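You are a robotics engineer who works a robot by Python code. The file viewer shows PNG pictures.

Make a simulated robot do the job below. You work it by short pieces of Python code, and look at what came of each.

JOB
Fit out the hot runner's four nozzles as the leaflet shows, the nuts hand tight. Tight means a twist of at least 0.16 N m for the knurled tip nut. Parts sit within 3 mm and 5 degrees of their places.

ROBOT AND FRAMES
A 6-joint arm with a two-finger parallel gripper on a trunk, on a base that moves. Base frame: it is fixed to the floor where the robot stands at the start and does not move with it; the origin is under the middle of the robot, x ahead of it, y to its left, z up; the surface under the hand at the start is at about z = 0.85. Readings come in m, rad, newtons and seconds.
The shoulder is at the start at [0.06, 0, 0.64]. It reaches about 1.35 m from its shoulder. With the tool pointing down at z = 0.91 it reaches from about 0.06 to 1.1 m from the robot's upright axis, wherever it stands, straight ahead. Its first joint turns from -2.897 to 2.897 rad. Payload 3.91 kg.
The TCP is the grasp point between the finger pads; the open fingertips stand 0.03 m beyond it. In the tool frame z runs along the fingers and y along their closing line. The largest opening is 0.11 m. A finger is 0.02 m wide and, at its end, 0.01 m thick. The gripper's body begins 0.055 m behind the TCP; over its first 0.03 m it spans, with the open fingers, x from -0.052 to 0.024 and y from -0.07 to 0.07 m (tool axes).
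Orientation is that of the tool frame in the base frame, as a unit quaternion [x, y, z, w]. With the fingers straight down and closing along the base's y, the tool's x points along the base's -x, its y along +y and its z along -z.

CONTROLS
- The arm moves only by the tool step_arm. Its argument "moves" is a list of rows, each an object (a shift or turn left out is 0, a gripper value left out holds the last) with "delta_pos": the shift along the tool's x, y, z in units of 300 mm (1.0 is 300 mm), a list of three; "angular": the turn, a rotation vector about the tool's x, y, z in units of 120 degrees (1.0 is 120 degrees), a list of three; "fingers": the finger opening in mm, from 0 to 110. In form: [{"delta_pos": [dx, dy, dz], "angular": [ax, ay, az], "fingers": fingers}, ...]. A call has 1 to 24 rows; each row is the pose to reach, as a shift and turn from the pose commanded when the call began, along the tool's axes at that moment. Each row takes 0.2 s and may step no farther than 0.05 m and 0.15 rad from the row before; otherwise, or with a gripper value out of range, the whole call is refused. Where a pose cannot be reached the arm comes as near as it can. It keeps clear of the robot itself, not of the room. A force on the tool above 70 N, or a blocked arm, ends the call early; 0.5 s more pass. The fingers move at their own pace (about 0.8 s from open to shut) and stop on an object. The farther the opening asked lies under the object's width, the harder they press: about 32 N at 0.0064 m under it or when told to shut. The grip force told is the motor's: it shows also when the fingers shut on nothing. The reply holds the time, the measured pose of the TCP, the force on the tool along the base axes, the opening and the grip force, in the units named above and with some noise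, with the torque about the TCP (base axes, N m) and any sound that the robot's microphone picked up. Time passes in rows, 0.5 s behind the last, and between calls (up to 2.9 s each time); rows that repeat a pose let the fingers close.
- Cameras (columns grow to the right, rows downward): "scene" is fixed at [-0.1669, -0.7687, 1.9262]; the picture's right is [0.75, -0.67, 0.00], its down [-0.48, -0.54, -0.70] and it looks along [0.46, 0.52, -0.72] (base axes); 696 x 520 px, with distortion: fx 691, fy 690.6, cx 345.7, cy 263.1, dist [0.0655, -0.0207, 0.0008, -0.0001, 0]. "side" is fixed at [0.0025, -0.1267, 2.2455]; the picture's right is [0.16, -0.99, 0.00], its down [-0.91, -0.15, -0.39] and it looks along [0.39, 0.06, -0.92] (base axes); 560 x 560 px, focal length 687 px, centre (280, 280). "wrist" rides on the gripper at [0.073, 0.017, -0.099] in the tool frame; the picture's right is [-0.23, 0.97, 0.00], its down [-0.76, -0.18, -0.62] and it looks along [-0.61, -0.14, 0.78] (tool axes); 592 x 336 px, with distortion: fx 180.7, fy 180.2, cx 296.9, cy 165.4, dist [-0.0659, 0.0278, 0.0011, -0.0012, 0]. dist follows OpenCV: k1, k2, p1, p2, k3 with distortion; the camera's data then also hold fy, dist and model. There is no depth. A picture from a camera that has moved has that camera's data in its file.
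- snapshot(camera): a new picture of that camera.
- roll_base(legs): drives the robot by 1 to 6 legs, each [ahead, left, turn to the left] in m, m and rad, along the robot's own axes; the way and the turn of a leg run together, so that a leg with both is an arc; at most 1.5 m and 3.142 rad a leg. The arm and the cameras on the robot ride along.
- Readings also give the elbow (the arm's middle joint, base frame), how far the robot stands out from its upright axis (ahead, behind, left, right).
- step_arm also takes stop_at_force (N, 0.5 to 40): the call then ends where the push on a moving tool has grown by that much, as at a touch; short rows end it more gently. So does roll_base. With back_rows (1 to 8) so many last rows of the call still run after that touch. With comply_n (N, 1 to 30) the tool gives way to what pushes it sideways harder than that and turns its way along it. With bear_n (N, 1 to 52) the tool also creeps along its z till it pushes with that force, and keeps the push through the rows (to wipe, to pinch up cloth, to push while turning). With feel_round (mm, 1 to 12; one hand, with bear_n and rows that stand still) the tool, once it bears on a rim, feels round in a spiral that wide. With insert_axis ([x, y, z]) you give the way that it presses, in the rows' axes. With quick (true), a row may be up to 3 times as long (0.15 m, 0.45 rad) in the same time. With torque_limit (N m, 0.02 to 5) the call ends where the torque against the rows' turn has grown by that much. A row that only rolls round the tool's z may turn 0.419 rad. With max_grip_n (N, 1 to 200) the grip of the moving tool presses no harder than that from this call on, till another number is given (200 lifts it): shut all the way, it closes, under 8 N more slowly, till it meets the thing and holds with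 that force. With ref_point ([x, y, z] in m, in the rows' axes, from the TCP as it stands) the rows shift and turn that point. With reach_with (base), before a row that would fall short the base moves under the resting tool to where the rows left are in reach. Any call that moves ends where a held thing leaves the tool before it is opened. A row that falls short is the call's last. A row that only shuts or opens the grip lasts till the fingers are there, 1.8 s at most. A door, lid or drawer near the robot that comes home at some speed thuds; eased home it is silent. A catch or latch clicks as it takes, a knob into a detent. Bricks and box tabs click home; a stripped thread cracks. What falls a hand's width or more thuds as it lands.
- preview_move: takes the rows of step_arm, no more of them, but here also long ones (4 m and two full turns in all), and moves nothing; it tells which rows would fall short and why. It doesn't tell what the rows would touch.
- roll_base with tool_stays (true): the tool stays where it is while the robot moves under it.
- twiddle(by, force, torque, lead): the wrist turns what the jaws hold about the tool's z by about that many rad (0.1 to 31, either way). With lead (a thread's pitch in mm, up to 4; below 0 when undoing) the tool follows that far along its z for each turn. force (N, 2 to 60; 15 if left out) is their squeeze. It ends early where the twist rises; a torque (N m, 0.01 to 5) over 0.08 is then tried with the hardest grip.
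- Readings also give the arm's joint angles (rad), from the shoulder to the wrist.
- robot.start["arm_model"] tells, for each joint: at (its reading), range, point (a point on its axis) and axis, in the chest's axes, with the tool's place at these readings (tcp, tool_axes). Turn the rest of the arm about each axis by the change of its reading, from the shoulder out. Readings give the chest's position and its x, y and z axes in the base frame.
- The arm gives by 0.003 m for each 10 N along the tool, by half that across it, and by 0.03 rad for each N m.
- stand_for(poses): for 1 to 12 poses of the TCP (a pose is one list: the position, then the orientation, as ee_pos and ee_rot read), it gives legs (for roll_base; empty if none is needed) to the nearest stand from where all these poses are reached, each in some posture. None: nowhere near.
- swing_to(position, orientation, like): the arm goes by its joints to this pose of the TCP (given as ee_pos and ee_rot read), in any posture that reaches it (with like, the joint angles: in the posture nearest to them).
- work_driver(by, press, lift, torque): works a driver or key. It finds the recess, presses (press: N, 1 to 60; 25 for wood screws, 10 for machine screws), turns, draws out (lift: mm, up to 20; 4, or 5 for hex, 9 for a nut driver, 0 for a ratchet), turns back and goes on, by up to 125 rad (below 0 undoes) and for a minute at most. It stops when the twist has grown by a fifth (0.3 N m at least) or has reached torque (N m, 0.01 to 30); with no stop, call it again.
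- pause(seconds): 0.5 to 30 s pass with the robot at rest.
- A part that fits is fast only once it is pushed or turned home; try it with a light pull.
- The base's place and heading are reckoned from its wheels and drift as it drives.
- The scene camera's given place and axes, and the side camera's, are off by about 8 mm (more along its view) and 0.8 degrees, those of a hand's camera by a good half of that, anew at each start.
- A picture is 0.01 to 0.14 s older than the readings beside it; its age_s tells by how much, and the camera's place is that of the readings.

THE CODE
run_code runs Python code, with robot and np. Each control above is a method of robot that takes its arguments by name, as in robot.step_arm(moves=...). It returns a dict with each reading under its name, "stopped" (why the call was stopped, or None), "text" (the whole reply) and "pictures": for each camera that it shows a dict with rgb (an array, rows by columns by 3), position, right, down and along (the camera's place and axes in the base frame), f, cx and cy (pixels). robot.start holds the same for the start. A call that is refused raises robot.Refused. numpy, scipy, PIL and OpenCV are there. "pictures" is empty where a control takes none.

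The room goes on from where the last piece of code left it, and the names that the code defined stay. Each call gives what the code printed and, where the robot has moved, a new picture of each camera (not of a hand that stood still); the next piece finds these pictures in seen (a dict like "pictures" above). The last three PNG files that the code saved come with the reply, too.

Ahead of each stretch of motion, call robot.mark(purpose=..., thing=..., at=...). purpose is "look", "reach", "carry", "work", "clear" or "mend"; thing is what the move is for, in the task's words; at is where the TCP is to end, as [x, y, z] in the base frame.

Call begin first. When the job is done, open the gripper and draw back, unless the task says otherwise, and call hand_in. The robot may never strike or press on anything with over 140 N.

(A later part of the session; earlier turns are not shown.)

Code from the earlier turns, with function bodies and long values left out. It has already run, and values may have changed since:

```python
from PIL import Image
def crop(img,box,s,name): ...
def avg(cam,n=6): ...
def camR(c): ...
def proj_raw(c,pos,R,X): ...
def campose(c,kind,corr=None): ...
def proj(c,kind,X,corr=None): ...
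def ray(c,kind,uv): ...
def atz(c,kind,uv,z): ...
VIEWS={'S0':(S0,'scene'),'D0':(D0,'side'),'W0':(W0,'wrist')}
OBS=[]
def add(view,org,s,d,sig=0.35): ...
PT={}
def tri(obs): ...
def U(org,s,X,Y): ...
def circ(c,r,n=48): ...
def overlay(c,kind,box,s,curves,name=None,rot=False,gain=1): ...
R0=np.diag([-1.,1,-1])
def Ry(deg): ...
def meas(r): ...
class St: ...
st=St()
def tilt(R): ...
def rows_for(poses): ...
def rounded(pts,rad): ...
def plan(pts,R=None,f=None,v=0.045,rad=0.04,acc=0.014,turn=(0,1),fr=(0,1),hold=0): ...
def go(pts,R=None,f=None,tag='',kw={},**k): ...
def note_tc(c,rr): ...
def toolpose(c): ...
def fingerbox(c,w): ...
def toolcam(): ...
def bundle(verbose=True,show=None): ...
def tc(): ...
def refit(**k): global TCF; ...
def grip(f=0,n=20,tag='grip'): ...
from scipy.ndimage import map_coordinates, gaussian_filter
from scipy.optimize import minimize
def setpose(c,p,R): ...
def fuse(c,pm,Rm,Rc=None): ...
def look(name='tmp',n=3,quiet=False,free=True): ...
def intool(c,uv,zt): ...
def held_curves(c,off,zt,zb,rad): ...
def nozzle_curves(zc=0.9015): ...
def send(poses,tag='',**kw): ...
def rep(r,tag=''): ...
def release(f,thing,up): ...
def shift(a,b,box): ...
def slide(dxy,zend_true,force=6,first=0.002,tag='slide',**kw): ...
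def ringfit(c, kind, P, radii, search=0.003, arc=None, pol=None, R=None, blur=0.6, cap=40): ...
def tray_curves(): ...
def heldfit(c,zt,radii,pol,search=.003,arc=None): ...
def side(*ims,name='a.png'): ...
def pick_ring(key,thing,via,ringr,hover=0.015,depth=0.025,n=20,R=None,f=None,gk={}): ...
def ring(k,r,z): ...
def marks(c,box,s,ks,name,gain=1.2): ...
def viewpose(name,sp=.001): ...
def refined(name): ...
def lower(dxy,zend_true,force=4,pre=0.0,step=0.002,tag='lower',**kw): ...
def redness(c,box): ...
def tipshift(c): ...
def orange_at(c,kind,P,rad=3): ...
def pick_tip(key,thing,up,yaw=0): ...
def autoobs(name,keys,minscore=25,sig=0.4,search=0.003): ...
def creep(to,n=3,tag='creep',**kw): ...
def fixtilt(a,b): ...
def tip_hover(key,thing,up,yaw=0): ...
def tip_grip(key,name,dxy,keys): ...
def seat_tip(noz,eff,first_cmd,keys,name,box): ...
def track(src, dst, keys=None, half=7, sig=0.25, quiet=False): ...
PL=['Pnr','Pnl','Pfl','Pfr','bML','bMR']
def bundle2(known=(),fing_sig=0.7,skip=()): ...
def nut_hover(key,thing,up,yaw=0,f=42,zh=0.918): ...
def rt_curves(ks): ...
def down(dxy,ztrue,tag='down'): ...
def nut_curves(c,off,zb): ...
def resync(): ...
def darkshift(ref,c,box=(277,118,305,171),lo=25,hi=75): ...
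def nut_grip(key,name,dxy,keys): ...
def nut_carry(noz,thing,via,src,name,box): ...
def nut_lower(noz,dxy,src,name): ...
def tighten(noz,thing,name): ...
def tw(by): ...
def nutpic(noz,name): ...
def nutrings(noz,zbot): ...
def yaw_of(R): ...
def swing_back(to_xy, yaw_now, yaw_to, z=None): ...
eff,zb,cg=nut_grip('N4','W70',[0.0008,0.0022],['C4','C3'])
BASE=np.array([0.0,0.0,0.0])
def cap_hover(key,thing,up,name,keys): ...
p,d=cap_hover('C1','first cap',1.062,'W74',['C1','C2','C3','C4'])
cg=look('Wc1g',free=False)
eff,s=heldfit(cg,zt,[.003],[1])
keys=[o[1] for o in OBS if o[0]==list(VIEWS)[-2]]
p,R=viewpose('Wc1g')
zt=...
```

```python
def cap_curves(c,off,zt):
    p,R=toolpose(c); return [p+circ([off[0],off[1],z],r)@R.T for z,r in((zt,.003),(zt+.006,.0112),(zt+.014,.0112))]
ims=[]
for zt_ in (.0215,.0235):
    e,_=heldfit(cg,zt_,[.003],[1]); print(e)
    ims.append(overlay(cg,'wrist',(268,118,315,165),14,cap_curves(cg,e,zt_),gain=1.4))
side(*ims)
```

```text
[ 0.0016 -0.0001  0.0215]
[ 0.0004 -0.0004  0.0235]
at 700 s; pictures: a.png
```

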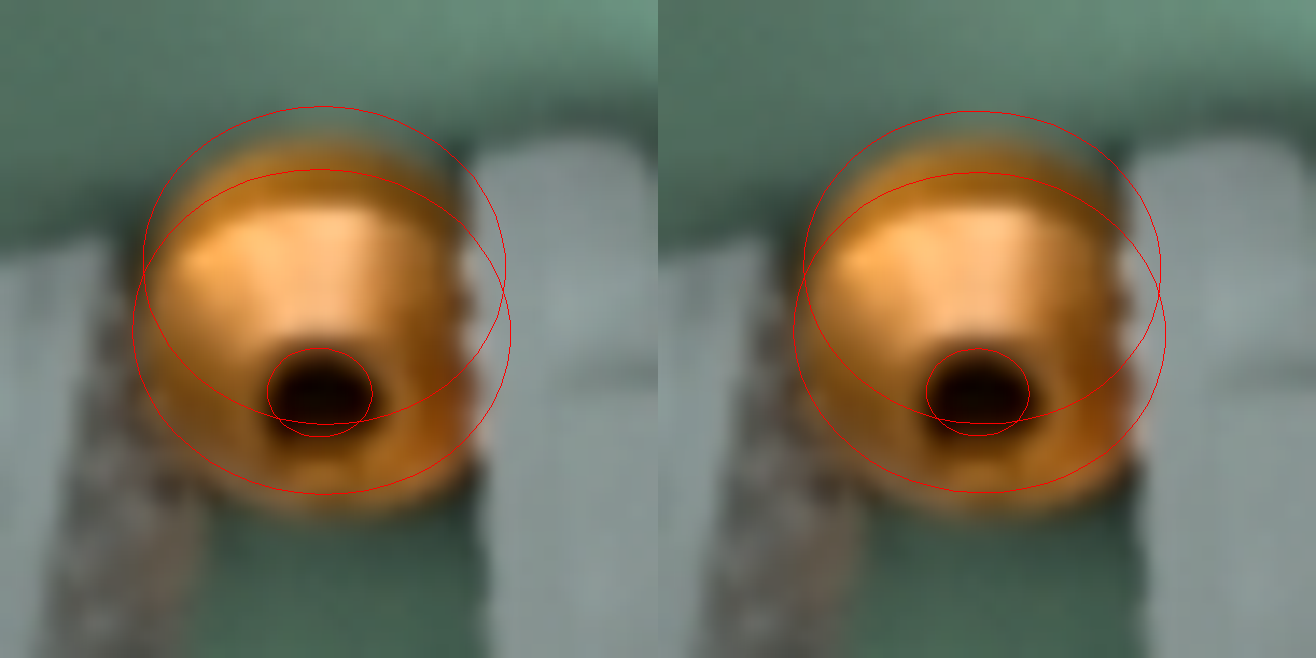

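```python
def capw(P): return [circ([P[0],P[1],P[2]-z],r) for z,r in((0,.003),(.006,.0112),(.014,.0112))]
c=refined('Wc1g'); c2=refined('W74')
ims=[]
for cc,k in ((c,'C2'),(c,'C3'),(c2,'C1')):
    u,v=proj(cc,'wrist',PT[k]-[0,0,.007])[0].round().astype(int)
    ims.append(overlay(cc,'wrist',(u-22,v-22,u+22,v+22),11,capw(PT[k]),gain=1.2))
side(*ims)
print([PT[k] for k in ('C1','C2','C3','C4')])
```

```text
[array([ 0.5542, -0.3948,  0.8739]), array([ 0.5558, -0.4419,  0.874 ]), array([ 0.5116, -0.4838,  0.8741]), array([ 0.4417, -0.3999,  0.8739])]
at 700 s; pictures: a.png
```

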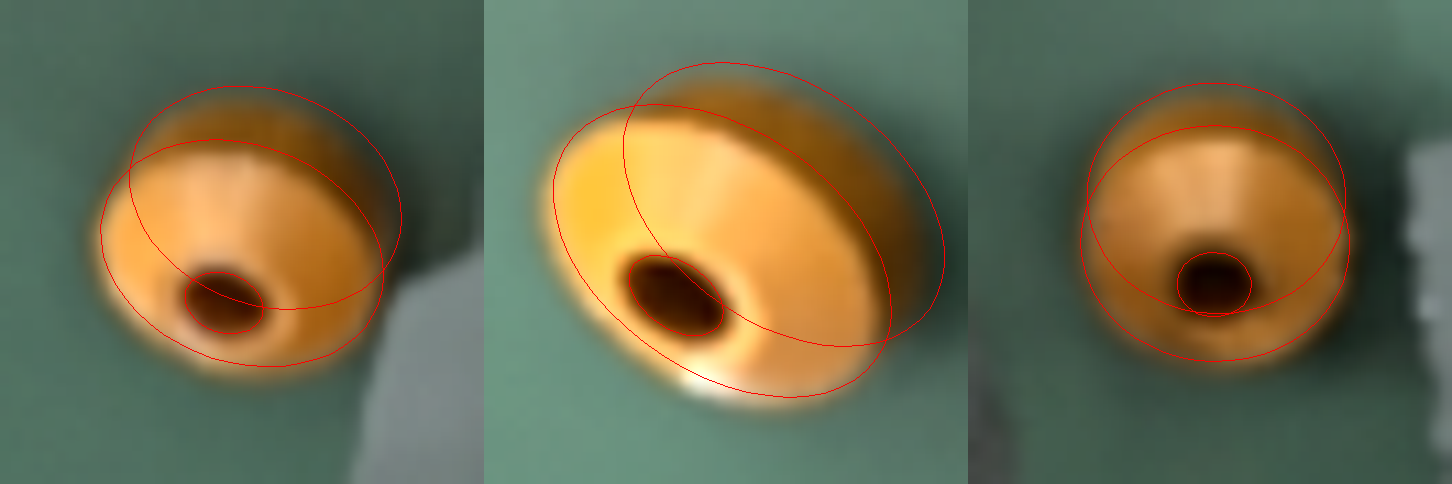

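```python
def capfit(c,P,zb0=0.860,x0=None,fix=None,Rm=None,verbose=True,arcs=None):
    G=gaussian_filter(c['rgb'].astype(float),(.5,.5,0))
    cam=np.array(c['position']); a0=np.arctan2(cam[1]-P[1],cam[0]-P[0])
    def samp(C,r,a):
        u=np.stack([np.cos(a),np.sin(a),0*a],1)
        uv=proj(c,'wrist',np.r_[C+(r-.0004)*u,C+(r+.0004)*u])
        v=np.stack([map_coordinates(G[...,k],uv[:,::-1].T,order=3,mode='nearest') for k in range(3)],1)
        return v[len(a):]-v[:len(a)]
    full=np.linspace(0,2*np.pi,40,endpoint=False); front=a0+np.radians(np.linspace(-40,40,20)); back=front+np.pi
    def sc(q):
        x,y,h1,h2,r1,r0=q/1000; C=np.array([P[0]+x,P[1]+y,zb0])
        s=samp(C+[0,0,h1+h2],r0,full)[:,0].mean()
        s+=-samp(C+[0,0,h2],r1,front)[:,0].mean()
        g=samp(C+[0,0,h2],r1,back); s+=-(g[:,0]-g[:,1]).mean()
        g=samp(C,r1,front); s+=-(g[:,0]-g[:,1]).mean()
        return s
    best=None
    for h1,h2 in((4,8),(4,7),(5,8)):
        q0=np.array([0,0,h1,h2,11.,3.2]); o=minimize(lambda q:-sc(q),q0,method='Powell',options=dict(xtol=.01,ftol=1e-4),bounds=[(-4,4),(-4,4),(2,7),(5,11),(10,12.5),(2.5,4)])
        if best is None or o.fun<best.fun: best=o
    return best.x,-best.fun
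for nm in ('W74','Wc1g'):
    c=VIEWS[nm][0]
    for k in ('C1','C2','C3','C4'):
        uv=proj(c,'wrist',PT[k])[0]
        if 15<uv[0]<577 and 15<uv[1]<200: print(nm,k,uv.round(),*[np.round(t,2) for t in capfit(c,PT[k])])
```

```text
W74 C1 [292. 140.] [ 0.32 -0.03  4.53  8.57 10.75  3.29] 83.08
W74 C2 [244. 152.] [ 0.4  -0.33  4.37  8.69 10.74  3.31] 84.54
W74 C3 [176. 119.] [ 0.56 -0.92  4.72  8.29 10.99  3.4 ] 137.29
Wc1g C1 [290. 147.] [ 0.64  0.3   3.36  8.5  10.7   3.41] 79.4
Wc1g C2 [237. 159.] [ 1.53 -1.14  4.47  8.17 11.01  3.35] 96.52
Wc1g C3 [161. 125.] [ 1.15 -1.67  4.65  8.29 10.99  3.43] 153.0
at 700 s; pictures: none, as the robot has not moved
```

```python
def cap_curves(c,off,zb):
    p,R=toolpose(c); return [p+circ([off[0],off[1],z],r)@R.T for z,r in((zb-.013,.0033),(zb-.0084,.011),(zb,.011))]
def cap_carry(noz,thing,via,src,name,box):
    n=PT[noz]; robot.mark(purpose='carry',thing=thing,at=[n[0],n[1],n[2]+0.011+zb])
    q=n+np.array([eff[0],-eff[1],zb+0.032])-BASE
    go([[st.p[0],st.p[1],1.0]]+via+[[q[0],q[1]-0.03,via[-1][2]-0.003],q],Ry(0),rad=0.05,acc=0.011,hold=1)
    c=look(name); p,R=track(src,name,PL); d=n[:2]+np.array([eff[0],-eff[1]])-p[:2]; print(p,'err',(p-st.p)*1000,'d',d*1000)
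    side(overlay(refined(name),'wrist',box,4,nozzle_curves(),gain=1.1),overlay(c,'wrist',(265,110,318,180),8,cap_curves(c,eff,zb),gain=1.3))
    return p,d
eff=np.array([0.0003,-0.0005]); zb=0.0353
p,d=cap_carry('FL','first cap',[[0.543,-0.24,1.078]],'W32','W75',(160,0,360,190))
```

```text
t=704.4 pos [ 0.5359 -0.0472  1.0575] err [0.4 0.8 0.3] tilt [ 0.23 -0.  ] -0.11 F [0.7, 0.6, 0.4] T [0.0, 0.01, -0.01] open 0.0204 gf 32.3
W75 tool [ 0.5359 -0.0472  1.0571] cmd err [ 0.4  0.7 -0.2] [ 0.18 -0.04] -0.09
[('Pfl', [-0.7, -0.6], 1.0), ('bML', [-0.9, -0.6], 0.99), ('bMR', [0.1, 0.3], 0.9)]
[ 0.5364 -0.0465  1.058 ] err [0.8928 1.5014 0.7813] d [-0.8928 -1.5014]
at 704 s; pictures: scene, wrist, side, a.png
```

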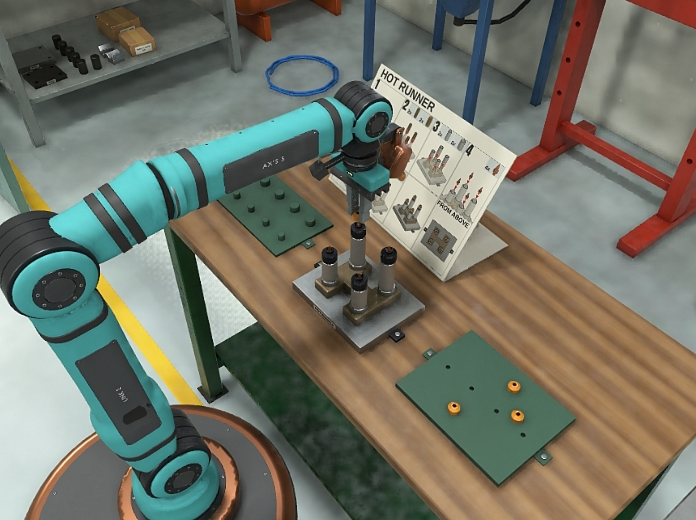

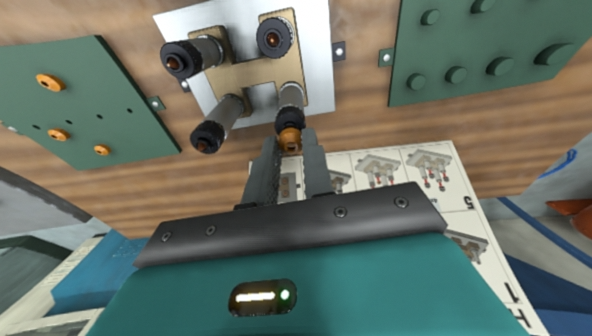

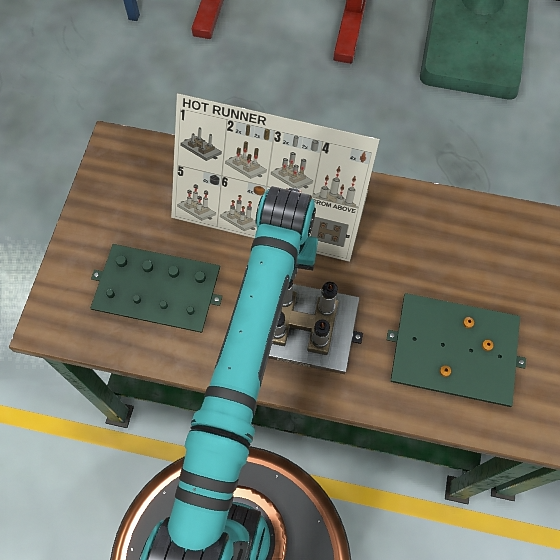

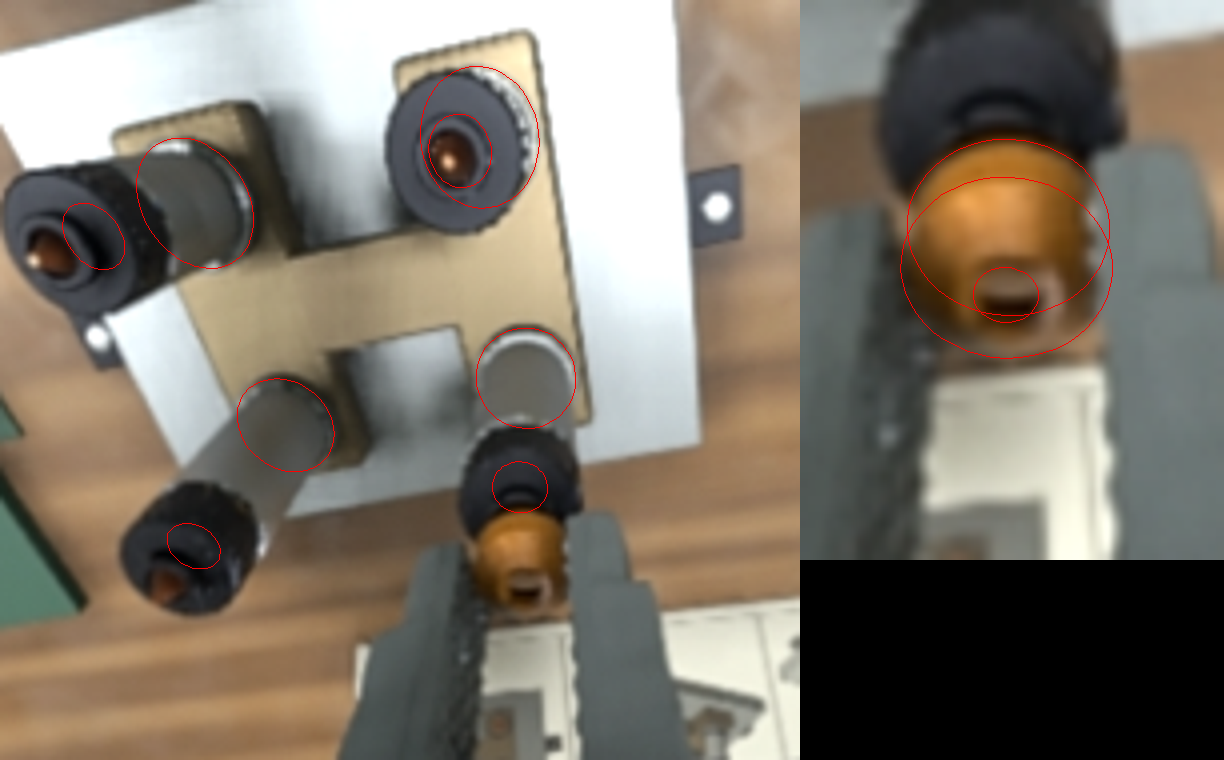

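```python
st.err=np.array([0,0,0.0004])
r=lower([-0.0005,-0.0009],1.0335,force=5,pre=0.006,step=0.0015)
print(r['stopped']); nutpic('FL','W76')
```

```text
lower t=707.1 pos [ 0.5358 -0.0492  1.0425] err [ 0.8 -0.3  9.4] tilt [ 0.46 -0.  ] -0.23 F [1.5, 0.6, 0.2] T [0.06, -0.07, 0.01] open 0.0204 gf 31.9
    ["stopped in row 11: the force on the tool changed by as much as was asked; the commanded pose now lies on the row's line, as far along as the tool got"]
stopped in row 11: the force on the tool changed by as much as was asked; the commanded pose now lies on the row's line, as far along as the tool got
W76 tool [ 0.5355 -0.0491  1.0425] cmd err [ 0.4 -0.2 -0. ] [ 0.41 -0.03] -0.2
at 707 s; pictures: scene, wrist, side, a.png
```

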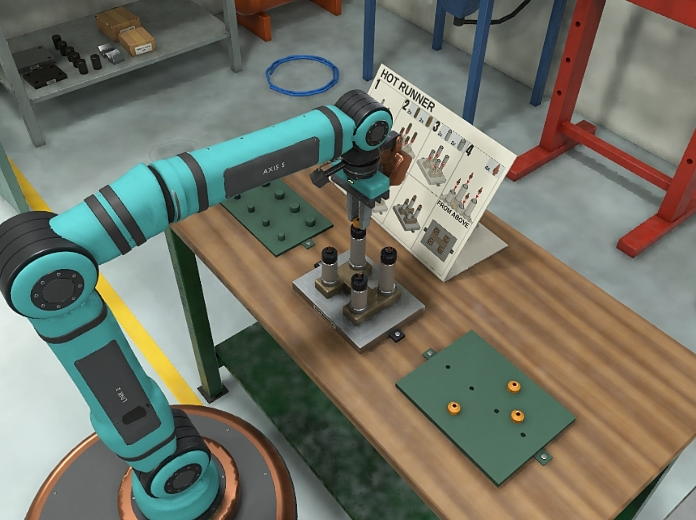

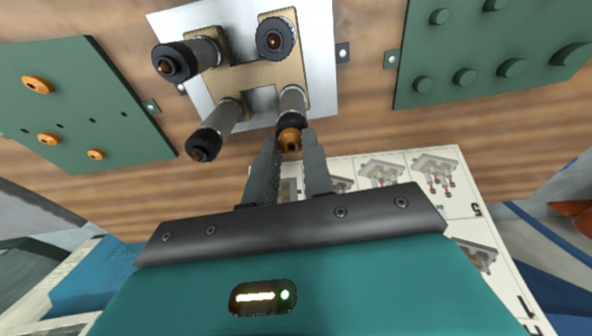

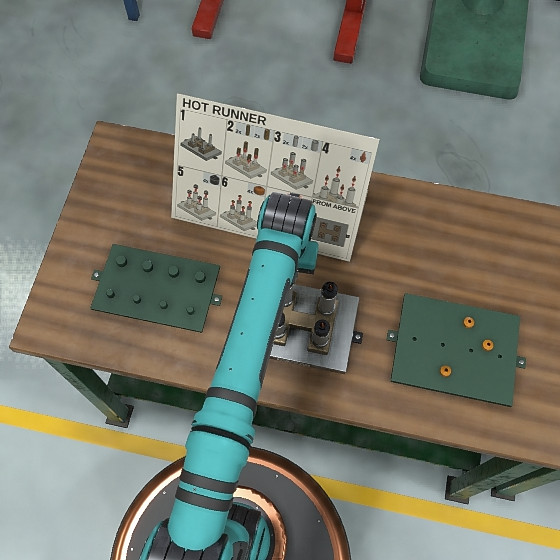

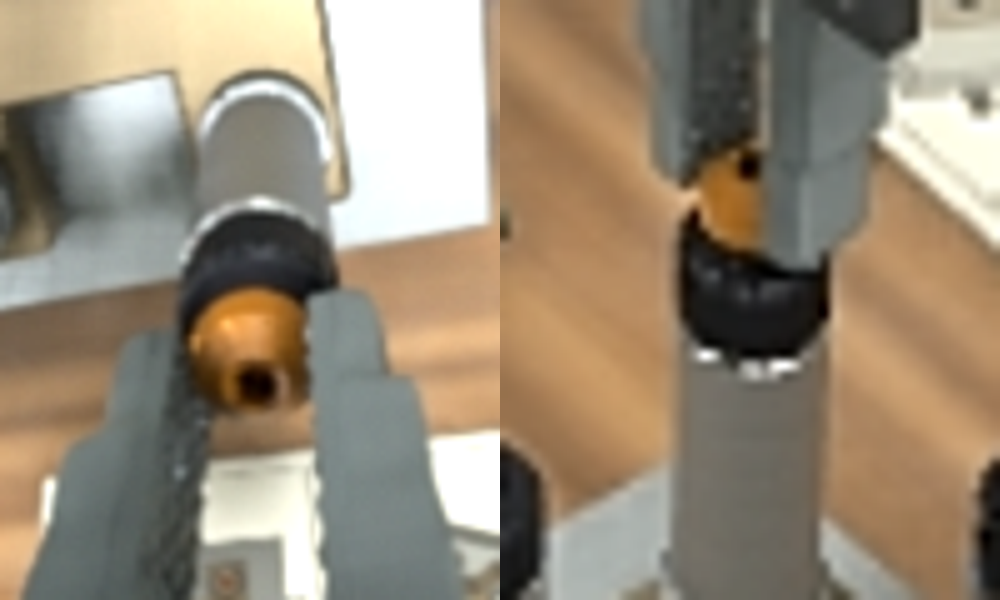

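```python
p,R=track('W32','W76',PL); n=PT['FL']; print(p,(p-st.p)*1000,'d',(n[:2]+np.array([eff[0],-eff[1]])-p[:2])*1000)
c=VIEWS['W76'][0]
print(st.last['text'])
side(overlay(c,'wrist',(265,110,318,165),12,cap_curves(c,eff,zb),gain=1.3), overlay(refined('W76'),'wrist',(265,80,318,165),9,nozzle_curves()+[circ(n+[0,0,.011],.0146)],gain=2))
```

```text
[('Pfl', [-0.6, 0.1], 1.0), ('bML', [-0.8, 0.2], 1.0), ('bMR', 'lost', 0.83)]
[ 0.5354 -0.0481  1.0427] [0.4128 0.7331 0.191 ] d [0.0872 0.1669]
time_s: 707.1
ee_pos: [0.5358, -0.0492, 1.0425]
ee_rot: [0.002, 1.0, 0.0, 0.004]
contact_force: [1.5, 0.6, 0.2]
torque: [0.06, -0.07, 0.01]
opening: 0.0204
grasp_force: 31.9
joint angles: [0.103, -0.204, 0.0, 1.824, 0.002, 1.513, -0.099]
elbow: [-0.0154, 0.007, 1.2323]
joints allow a turn about the tool's z of: [2.967, -2.793]
robot x, y, heading: [-0.0016, -0.0027, 0.0]
stands out: [0.646, 0.305, 0.305, 0.305]
chest position: [0.0613, -0.0003, 0.6391]
chest axes: [[1.0, 0.0, -0.0021], [0.0, 1.0, 0.0], [0.0021, 0.0, 1.0]]
stopped in row 11: the force on the tool changed by as much as was asked; the commanded pose now lies on the row's line, as far along as the tool got
at 707 s; pictures: a.png
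```

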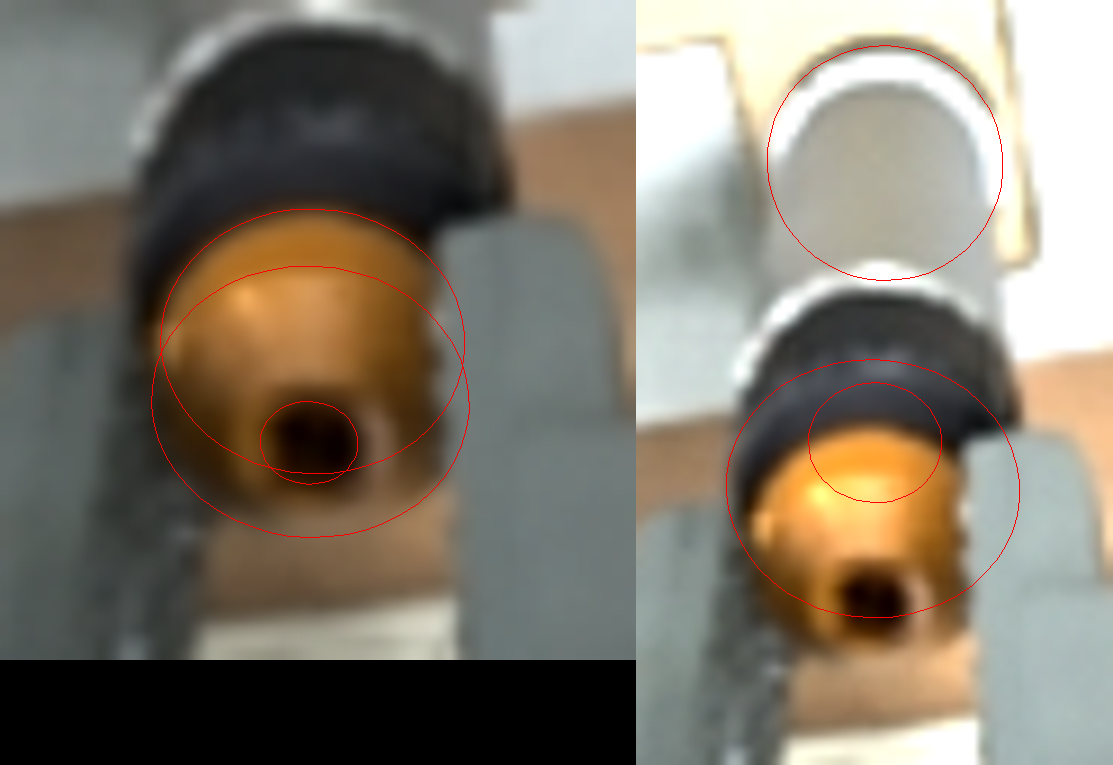

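```python
st.err=np.array([0,0,0.0002])
robot.mark(purpose='work',thing='first cap',at=[PT['FL'][0],PT['FL'][1],1.036])
r=lower([0.0004,0.0003],1.029,force=20,step=0.001,tag='press')
nutpic('FL','W77')
```

```text
press t=710.3 pos [ 0.5361 -0.0477  1.038 ] err [0.7 0.9 9.2] tilt [ 0.57 -0.12] -0.23 F [2.7, 0.4, 16.8] T [0.03, 0.01, 0.01] open 0.0204 gf 32.1
W77 tool [ 0.5355 -0.0482  1.0374] cmd err [0.1 0.4 8.6] [ 0.51 -0.08] -0.23
at 710 s; pictures: scene, wrist, side, a.png
```

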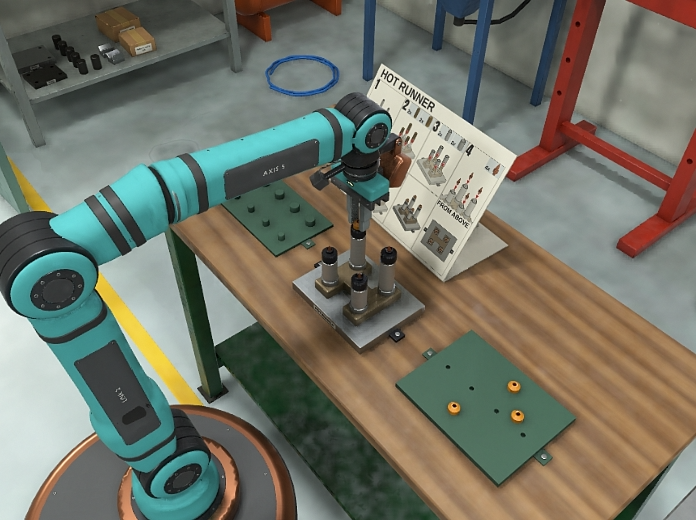

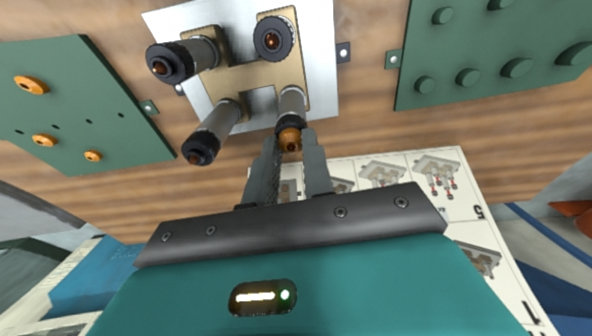

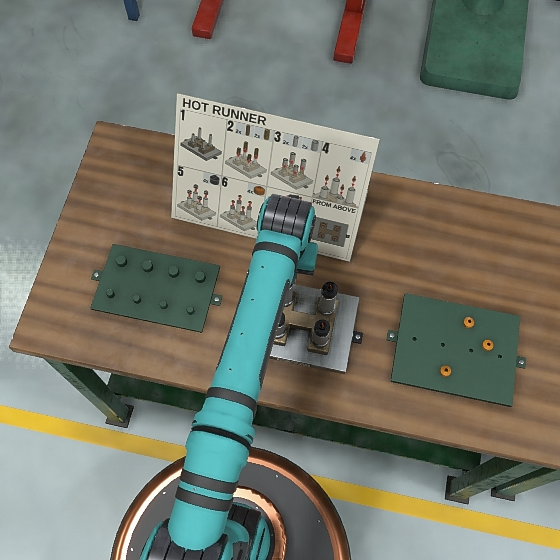

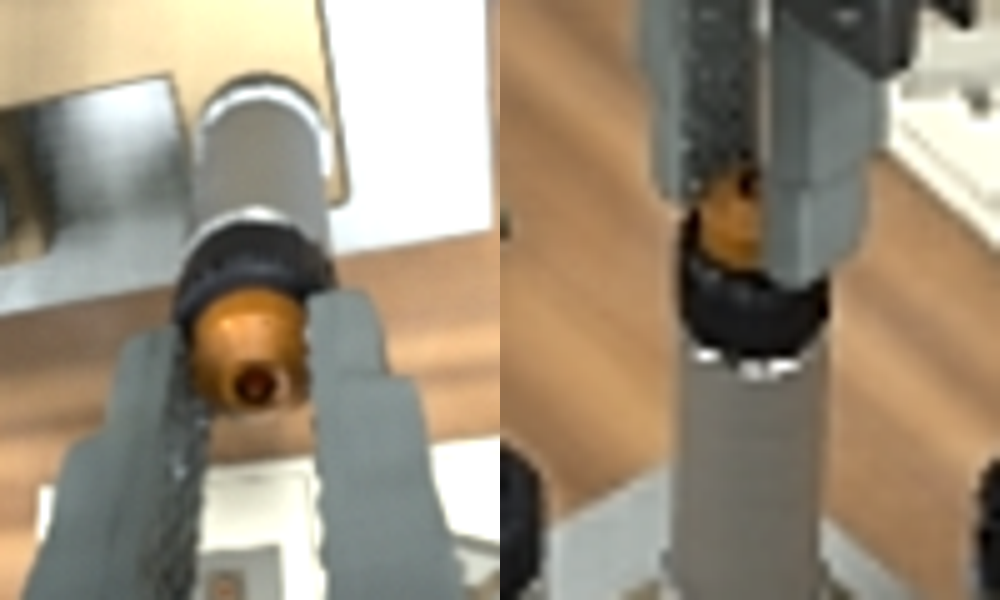

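```python
r=creep(st.p+[0.0002,0,-0.006],n=5,tag='press',stop_at_force=15)
nutpic('FL','W78')
p,R=track('W32','W77',PL); print(p)
p,R=track('W32','W78',PL); print(p)
```

```text
press t=711.7 pos [ 0.5354 -0.0486  1.0333] err [-0.2 -0.  10.5] tilt [ 0.57 -0.  ] -0.23 F [3.8, 0.4, 25.0] T [0.0, -0.01, -0.04] open 0.0207 gf 31.3
W78 tool [ 0.5357 -0.0482  1.0332] cmd err [ 0.   0.4 10.4] [ 0.54 -0.05] -0.25
[('Pfl', [-0.2, 0.0], 1.0), ('bML', [-0.3, -0.2], 0.99), ('bMR', [0.1, 0.7], 0.85)]
[ 0.5355 -0.0479  1.0373]
[('Pfl', [-0.4, 0.1], 1.0), ('bML', [-0.5, 0.1], 1.0), ('bMR', [0.3, 0.9], 0.86)]
[ 0.5354 -0.0477  1.0334]
at 712 s; pictures: scene, wrist, side, a.png
```

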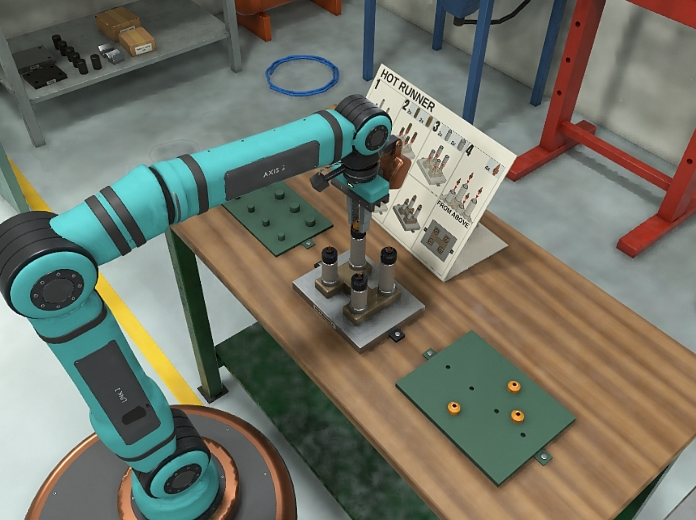

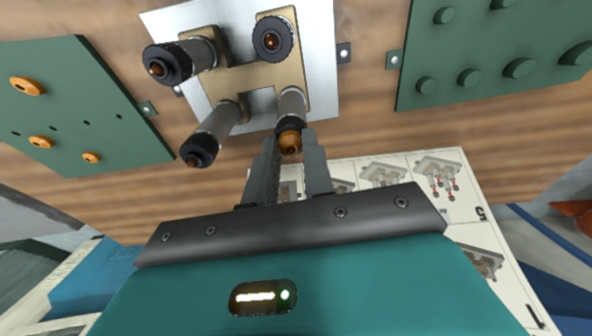

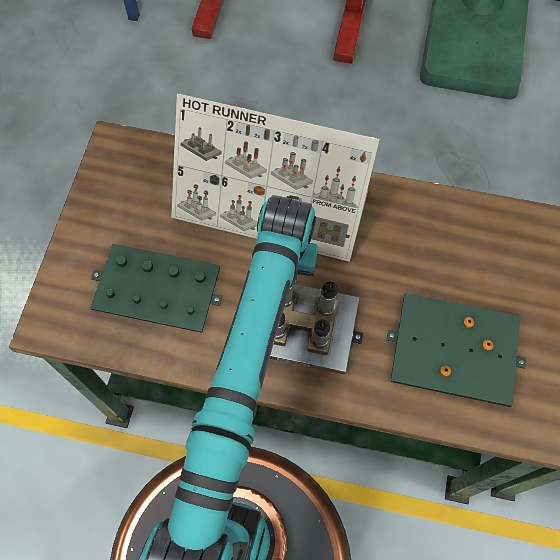

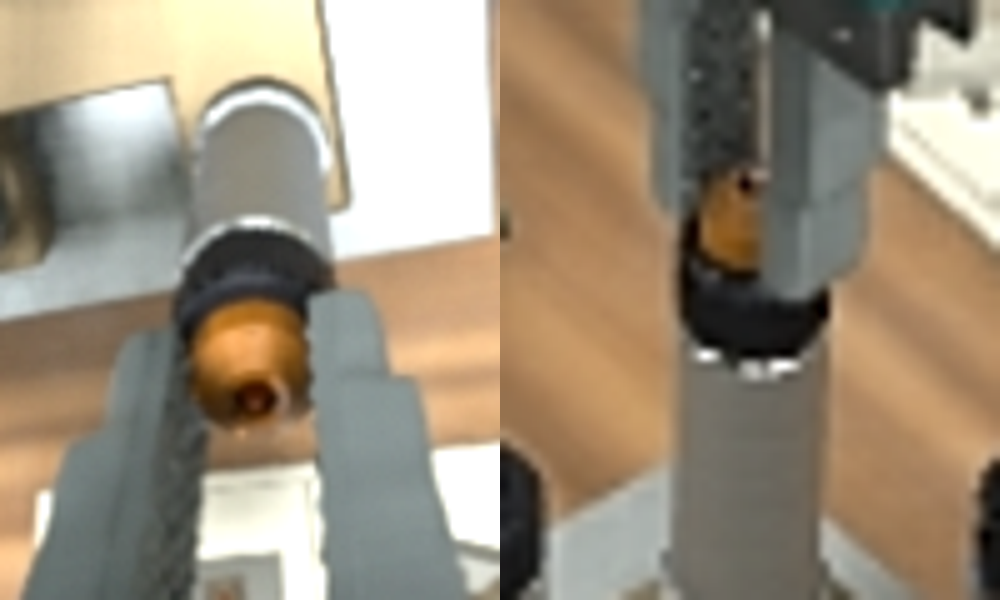

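```python
def incap(c,x0=0.0003,ref='W75',half=11):
    # shift of the held cap along tool z by matching its patch with the reference picture
    A=VIEWS[ref][0]['rgb'].astype(np.float32); B=c['rgb'].astype(np.float32)
    fa=A[...,0]-A[...,2]; fb=B[...,0]-B[...,2]
    pa=fa[115:170,284:296].mean(1); pb=fb[115:170,284:296].mean(1)
    return pa,pb
for nm in ('W75','W76','W77','W78'):
    pa,pb=incap(VIEWS[nm][0]); i=np.argmax(pb>0.5*pb[:25].max()); t=i-1+(0.5*pb[:25].max()-pb[i-1])/(pb[i]-pb[i-1]); print(nm,'front edge row',115+t)
T=toolcam(); print(proj(T,'wrist',np.array([[.0113,-.0005,z] for z in (.0353,.0343,.0333,.0323,.0313)])))
n=PT['FL']
def capat(n,zb_): return [circ([n[0],n[1],zb_+z],r) for z,r in((.013,.0033),(.0084,.011),(0,.011))]+[circ(n+[0,0,.011],.0146)]
side(overlay(refined('W77'),'wrist',(265,105,318,165),12,capat(n,1.0022),gain=1.8),overlay(refined('W78'),'wrist',(265,105,318,165),12,capat(n,1.0022),gain=1.8))
S=avg('side'); Image.fromarray(np.clip(S['rgb'],0,255).astype(np.uint8)[170:250,170:350]).resize((1440,640),Image.BICUBIC).save('b.png')
print([k for k in VIEWS if not k.startswith('W')])
```

```text
W75 front edge row 127.59402978420258
W76 front edge row 127.8913043141365
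W77 front edge row 128.06810626387596
W78 front edge row 130.2366771697998
[[287.3411 127.2906]
 [287.2988 127.8349]
 [287.256  128.3852]
 [287.2127 128.9414]
 [287.169  129.5036]]
['S0', 'D0', 'D1', 'pk', 'gr', 'tiphover', 'tipgrip']
at 712 s; pictures: a.png, b.png
```

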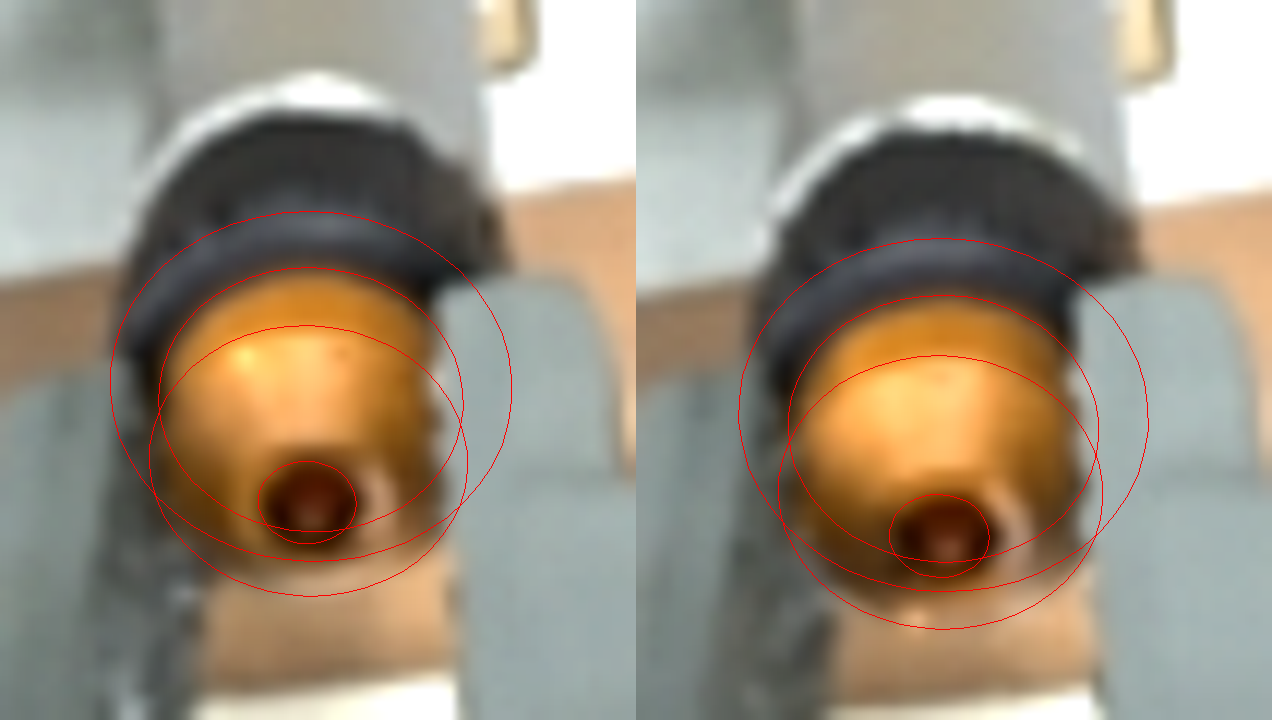

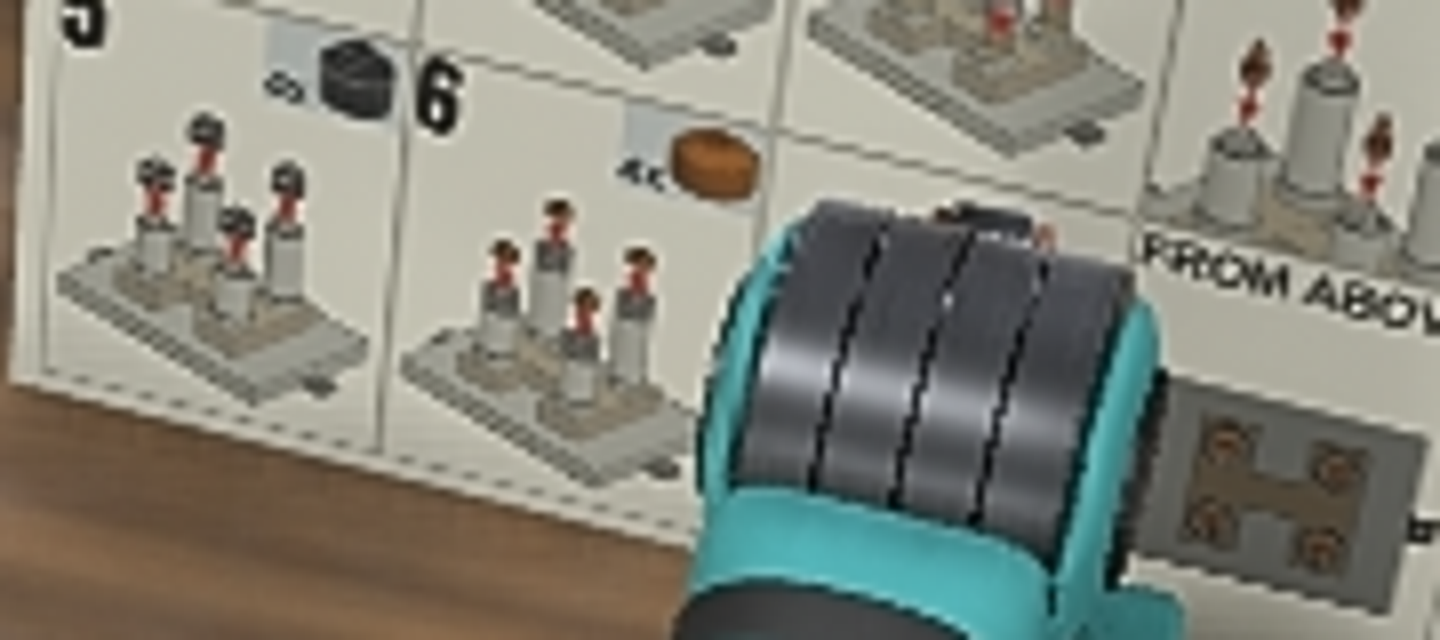

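```python
a=st.p.copy(); to=np.array([a[0],a[1],1.0362])
r=send([(a+(to-a)*u,st.R,None) for u in (.3,.6,.8,.92,1,1,1)],'pull')
nutpic('FL','W79'); p,R=track('W32','W79',PL); print(p)
def edge_row(nm):
    pa,pb=incap(VIEWS[nm][0]); i=np.argmax(pb>0.5*pb[:25].max()); return 115+i-1+(0.5*pb[:25].max()-pb[i-1])/(pb[i]-pb[i-1])
print(edge_row('W79'))
```

```text
pull t=713.1 pos [ 0.5363 -0.0475  1.0368] err [0.7 1.1 0.6] tilt [0.23 0.11] -0.23 F [0.9, -1.0, 1.1] T [0.01, 0.01, 0.0] open 0.0204 gf 31.9
    ['mean force: [-0.33, -0.22, -0.03]']
W79 tool [ 0.5363 -0.0479  1.0368] cmd err [0.7 0.7 0.6] [0.26 0.02] -0.22
[('Pfl', [-0.1, 0.2], 1.0), ('bML', [-0.2, 0.3], 1.0), ('bMR', [0.7, 0.9], 0.87)]
[ 0.5358 -0.0478  1.037 ]
130.12686571478844
at 713 s; pictures: scene, wrist, side, a.png
```

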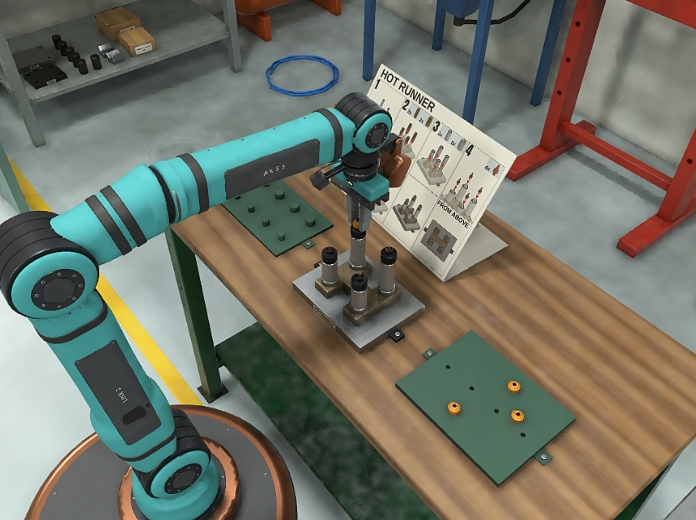

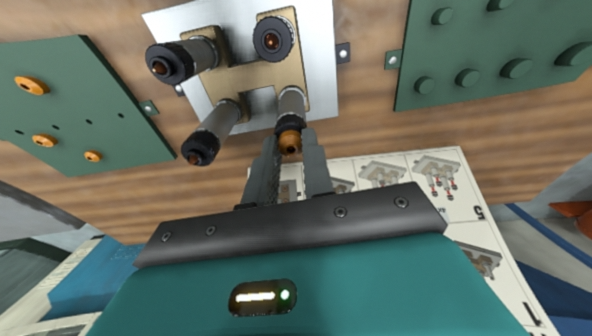

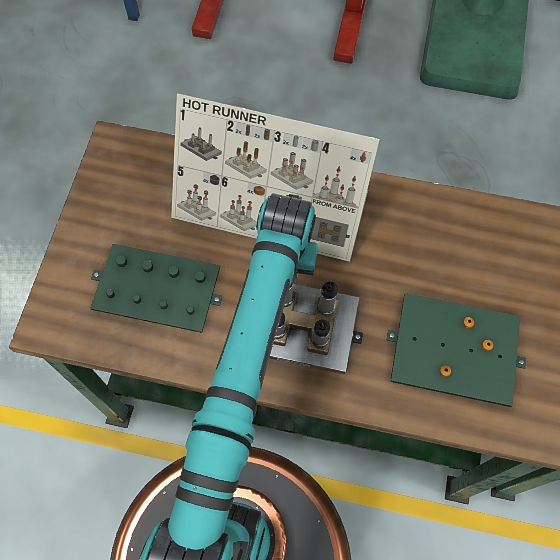

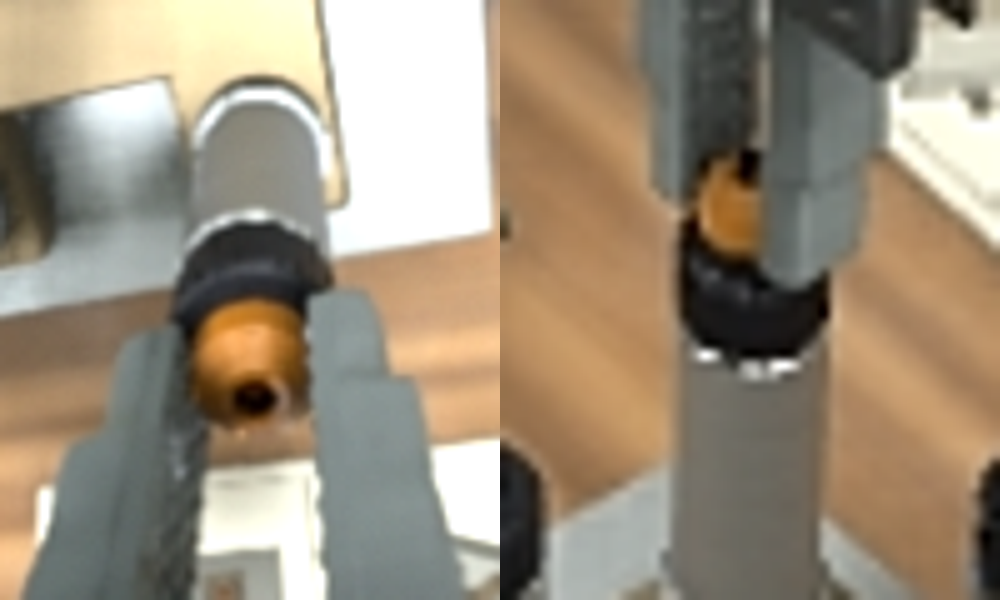

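```python
robot.mark(purpose='work',thing='first cap',at=[PT['FL'][0],PT['FL'][1],1.048])
st.err=np.array([0,0,0.0004])
r=creep([st.p[0]-0.0002,st.p[1],1.033],n=3,tag='set',stop_at_force=4)
r=send([(st.p,st.R,27)],'open')
x,y=st.p[:2]
r=send([(np.array([x,y,z]),st.R,f) for z,f in((1.038,27),(1.046,27),(1.051,27),(1.053,6),(1.053,6),(1.053,6))],'up')
nutpic('FL','W80'); p,R=track('W32','W80',PL); print(p)
```

```text
set t=714.1 pos [ 0.5357 -0.0488  1.0337] err [ 0.3 -0.2  0.7] tilt [0.23 0.23] -0.23 F [0.4, 2.0, 1.1] T [0.0, -0.02, -0.01] open 0.0204 gf 31.9
open t=715.0 pos [ 0.535  -0.0481  1.0321] err [-0.4  0.5 -0.9] tilt [0.23 0.23] -0.11 F [-0.5, 2.4, 0.0] T [0.08, -0.01, 0.05] open 0.0293 gf 9.3
    ['mean force: [-0.21, 1.76, 0.18]']
up t=715.9 pos [ 0.5364 -0.0494  1.0364] err [  1.   -0.8 -16.6] tilt [0.23 0.11] -0.11 F [-0.4, -0.5, -1.1] T [0.02, 0.02, -0.01] open 0.0265 gf 0.0
    ['stopped in row 3: the held thing left the tool; the commanded pose is now the measured one']
W80 tool [ 0.5365 -0.0491  1.0366] cmd err [ 1.  -0.6  0.2] [0.16 0.07] -0.08
[('Pfl', [-0.1, 0.0], 1.0), ('bML', [-0.1, 0.0], 1.0), ('bMR', [0.6, 0.8], 0.88)]
[ 0.5362 -0.049   1.0368]
at 716 s; pictures: scene, wrist, side, a.png
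```

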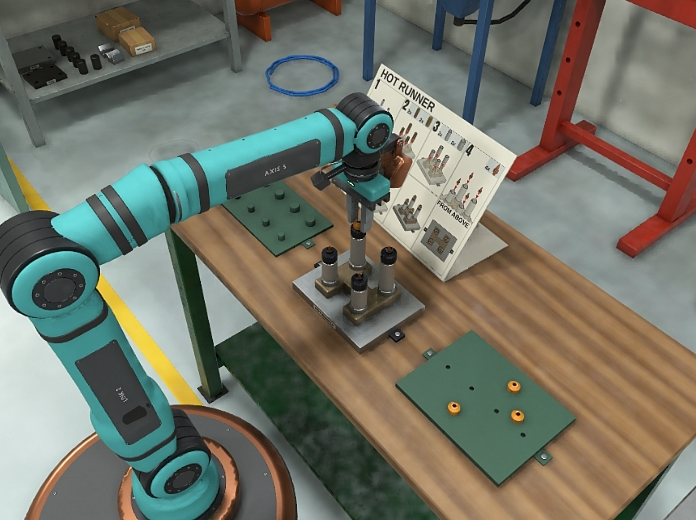

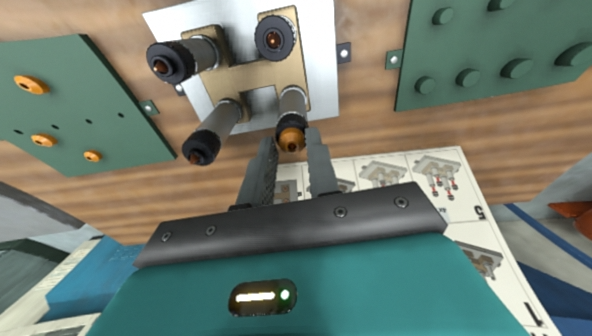

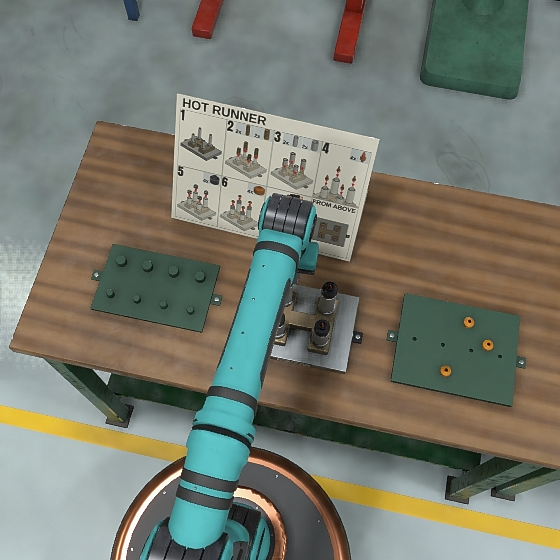

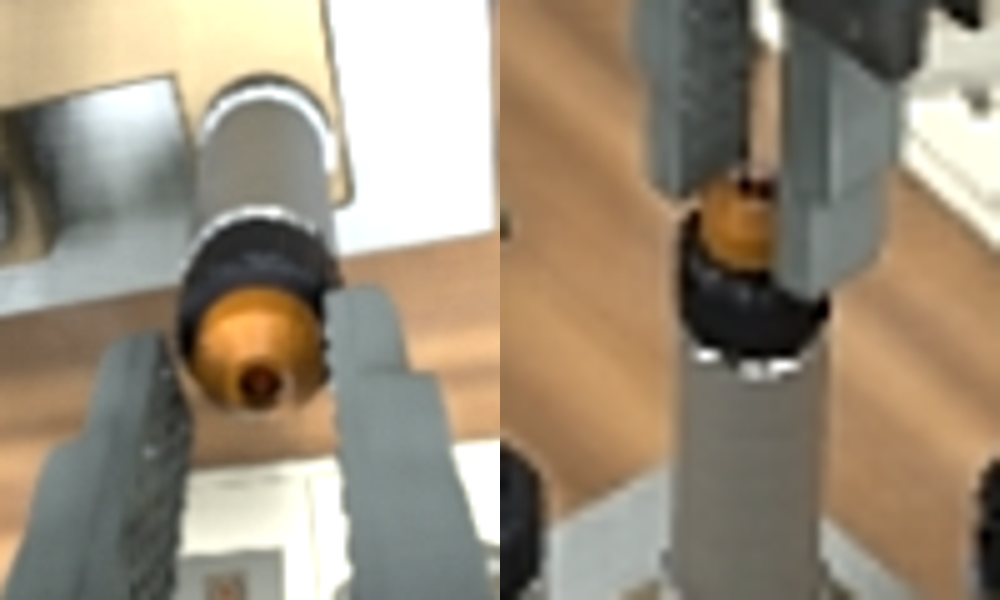

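```python
resync(); n=PT['FL']; x,y=n[0]+0.0,n[1]+0.0003
r=send([(np.array([x,y,z]),R0 if np.allclose(R0,Ry(0)) else Ry(0),f) for z,f in((1.042,27),(1.049,27),(1.053,27),(1.054,12),(1.054,6),(1.0535,6))],'up')
st.err=np.array([0,0,0.0003])
r=lower([0,0],1.044,force=3,step=0.001,tag='touch')
nutpic('FL','W81'); p,R=track('W32','W81',PL); print(p)
```

```text
up t=718.3 pos [ 0.5362 -0.0481  1.053 ] err [ 1.   0.1 -0.5] tilt [0.23 0.11] -0.11 F [0.6, -0.9, -0.1] T [0.02, -0.01, 0.03] open 0.0067 gf 0.1
touch t=720.7 pos [ 0.5356 -0.048   1.0453] err [0.4 0.2 1.6] tilt [0.23 0.23] -0.11 F [-0.3, -0.4, 2.5] T [0.0, 0.03, 0.02] open 0.0067 gf 0.1
W81 tool [ 0.5355 -0.0478  1.0454] cmd err [0.3 0.3 1.7] [0.13 0.15] -0.11
[('Pfl', [0.4, -0.2], 1.0), ('bML', [0.5, -0.1], 1.0), ('bMR', [1.3, 0.4], 0.86)]
[ 0.5353 -0.0486  1.046 ]
at 721 s; pictures: scene, wrist, side, a.png
```

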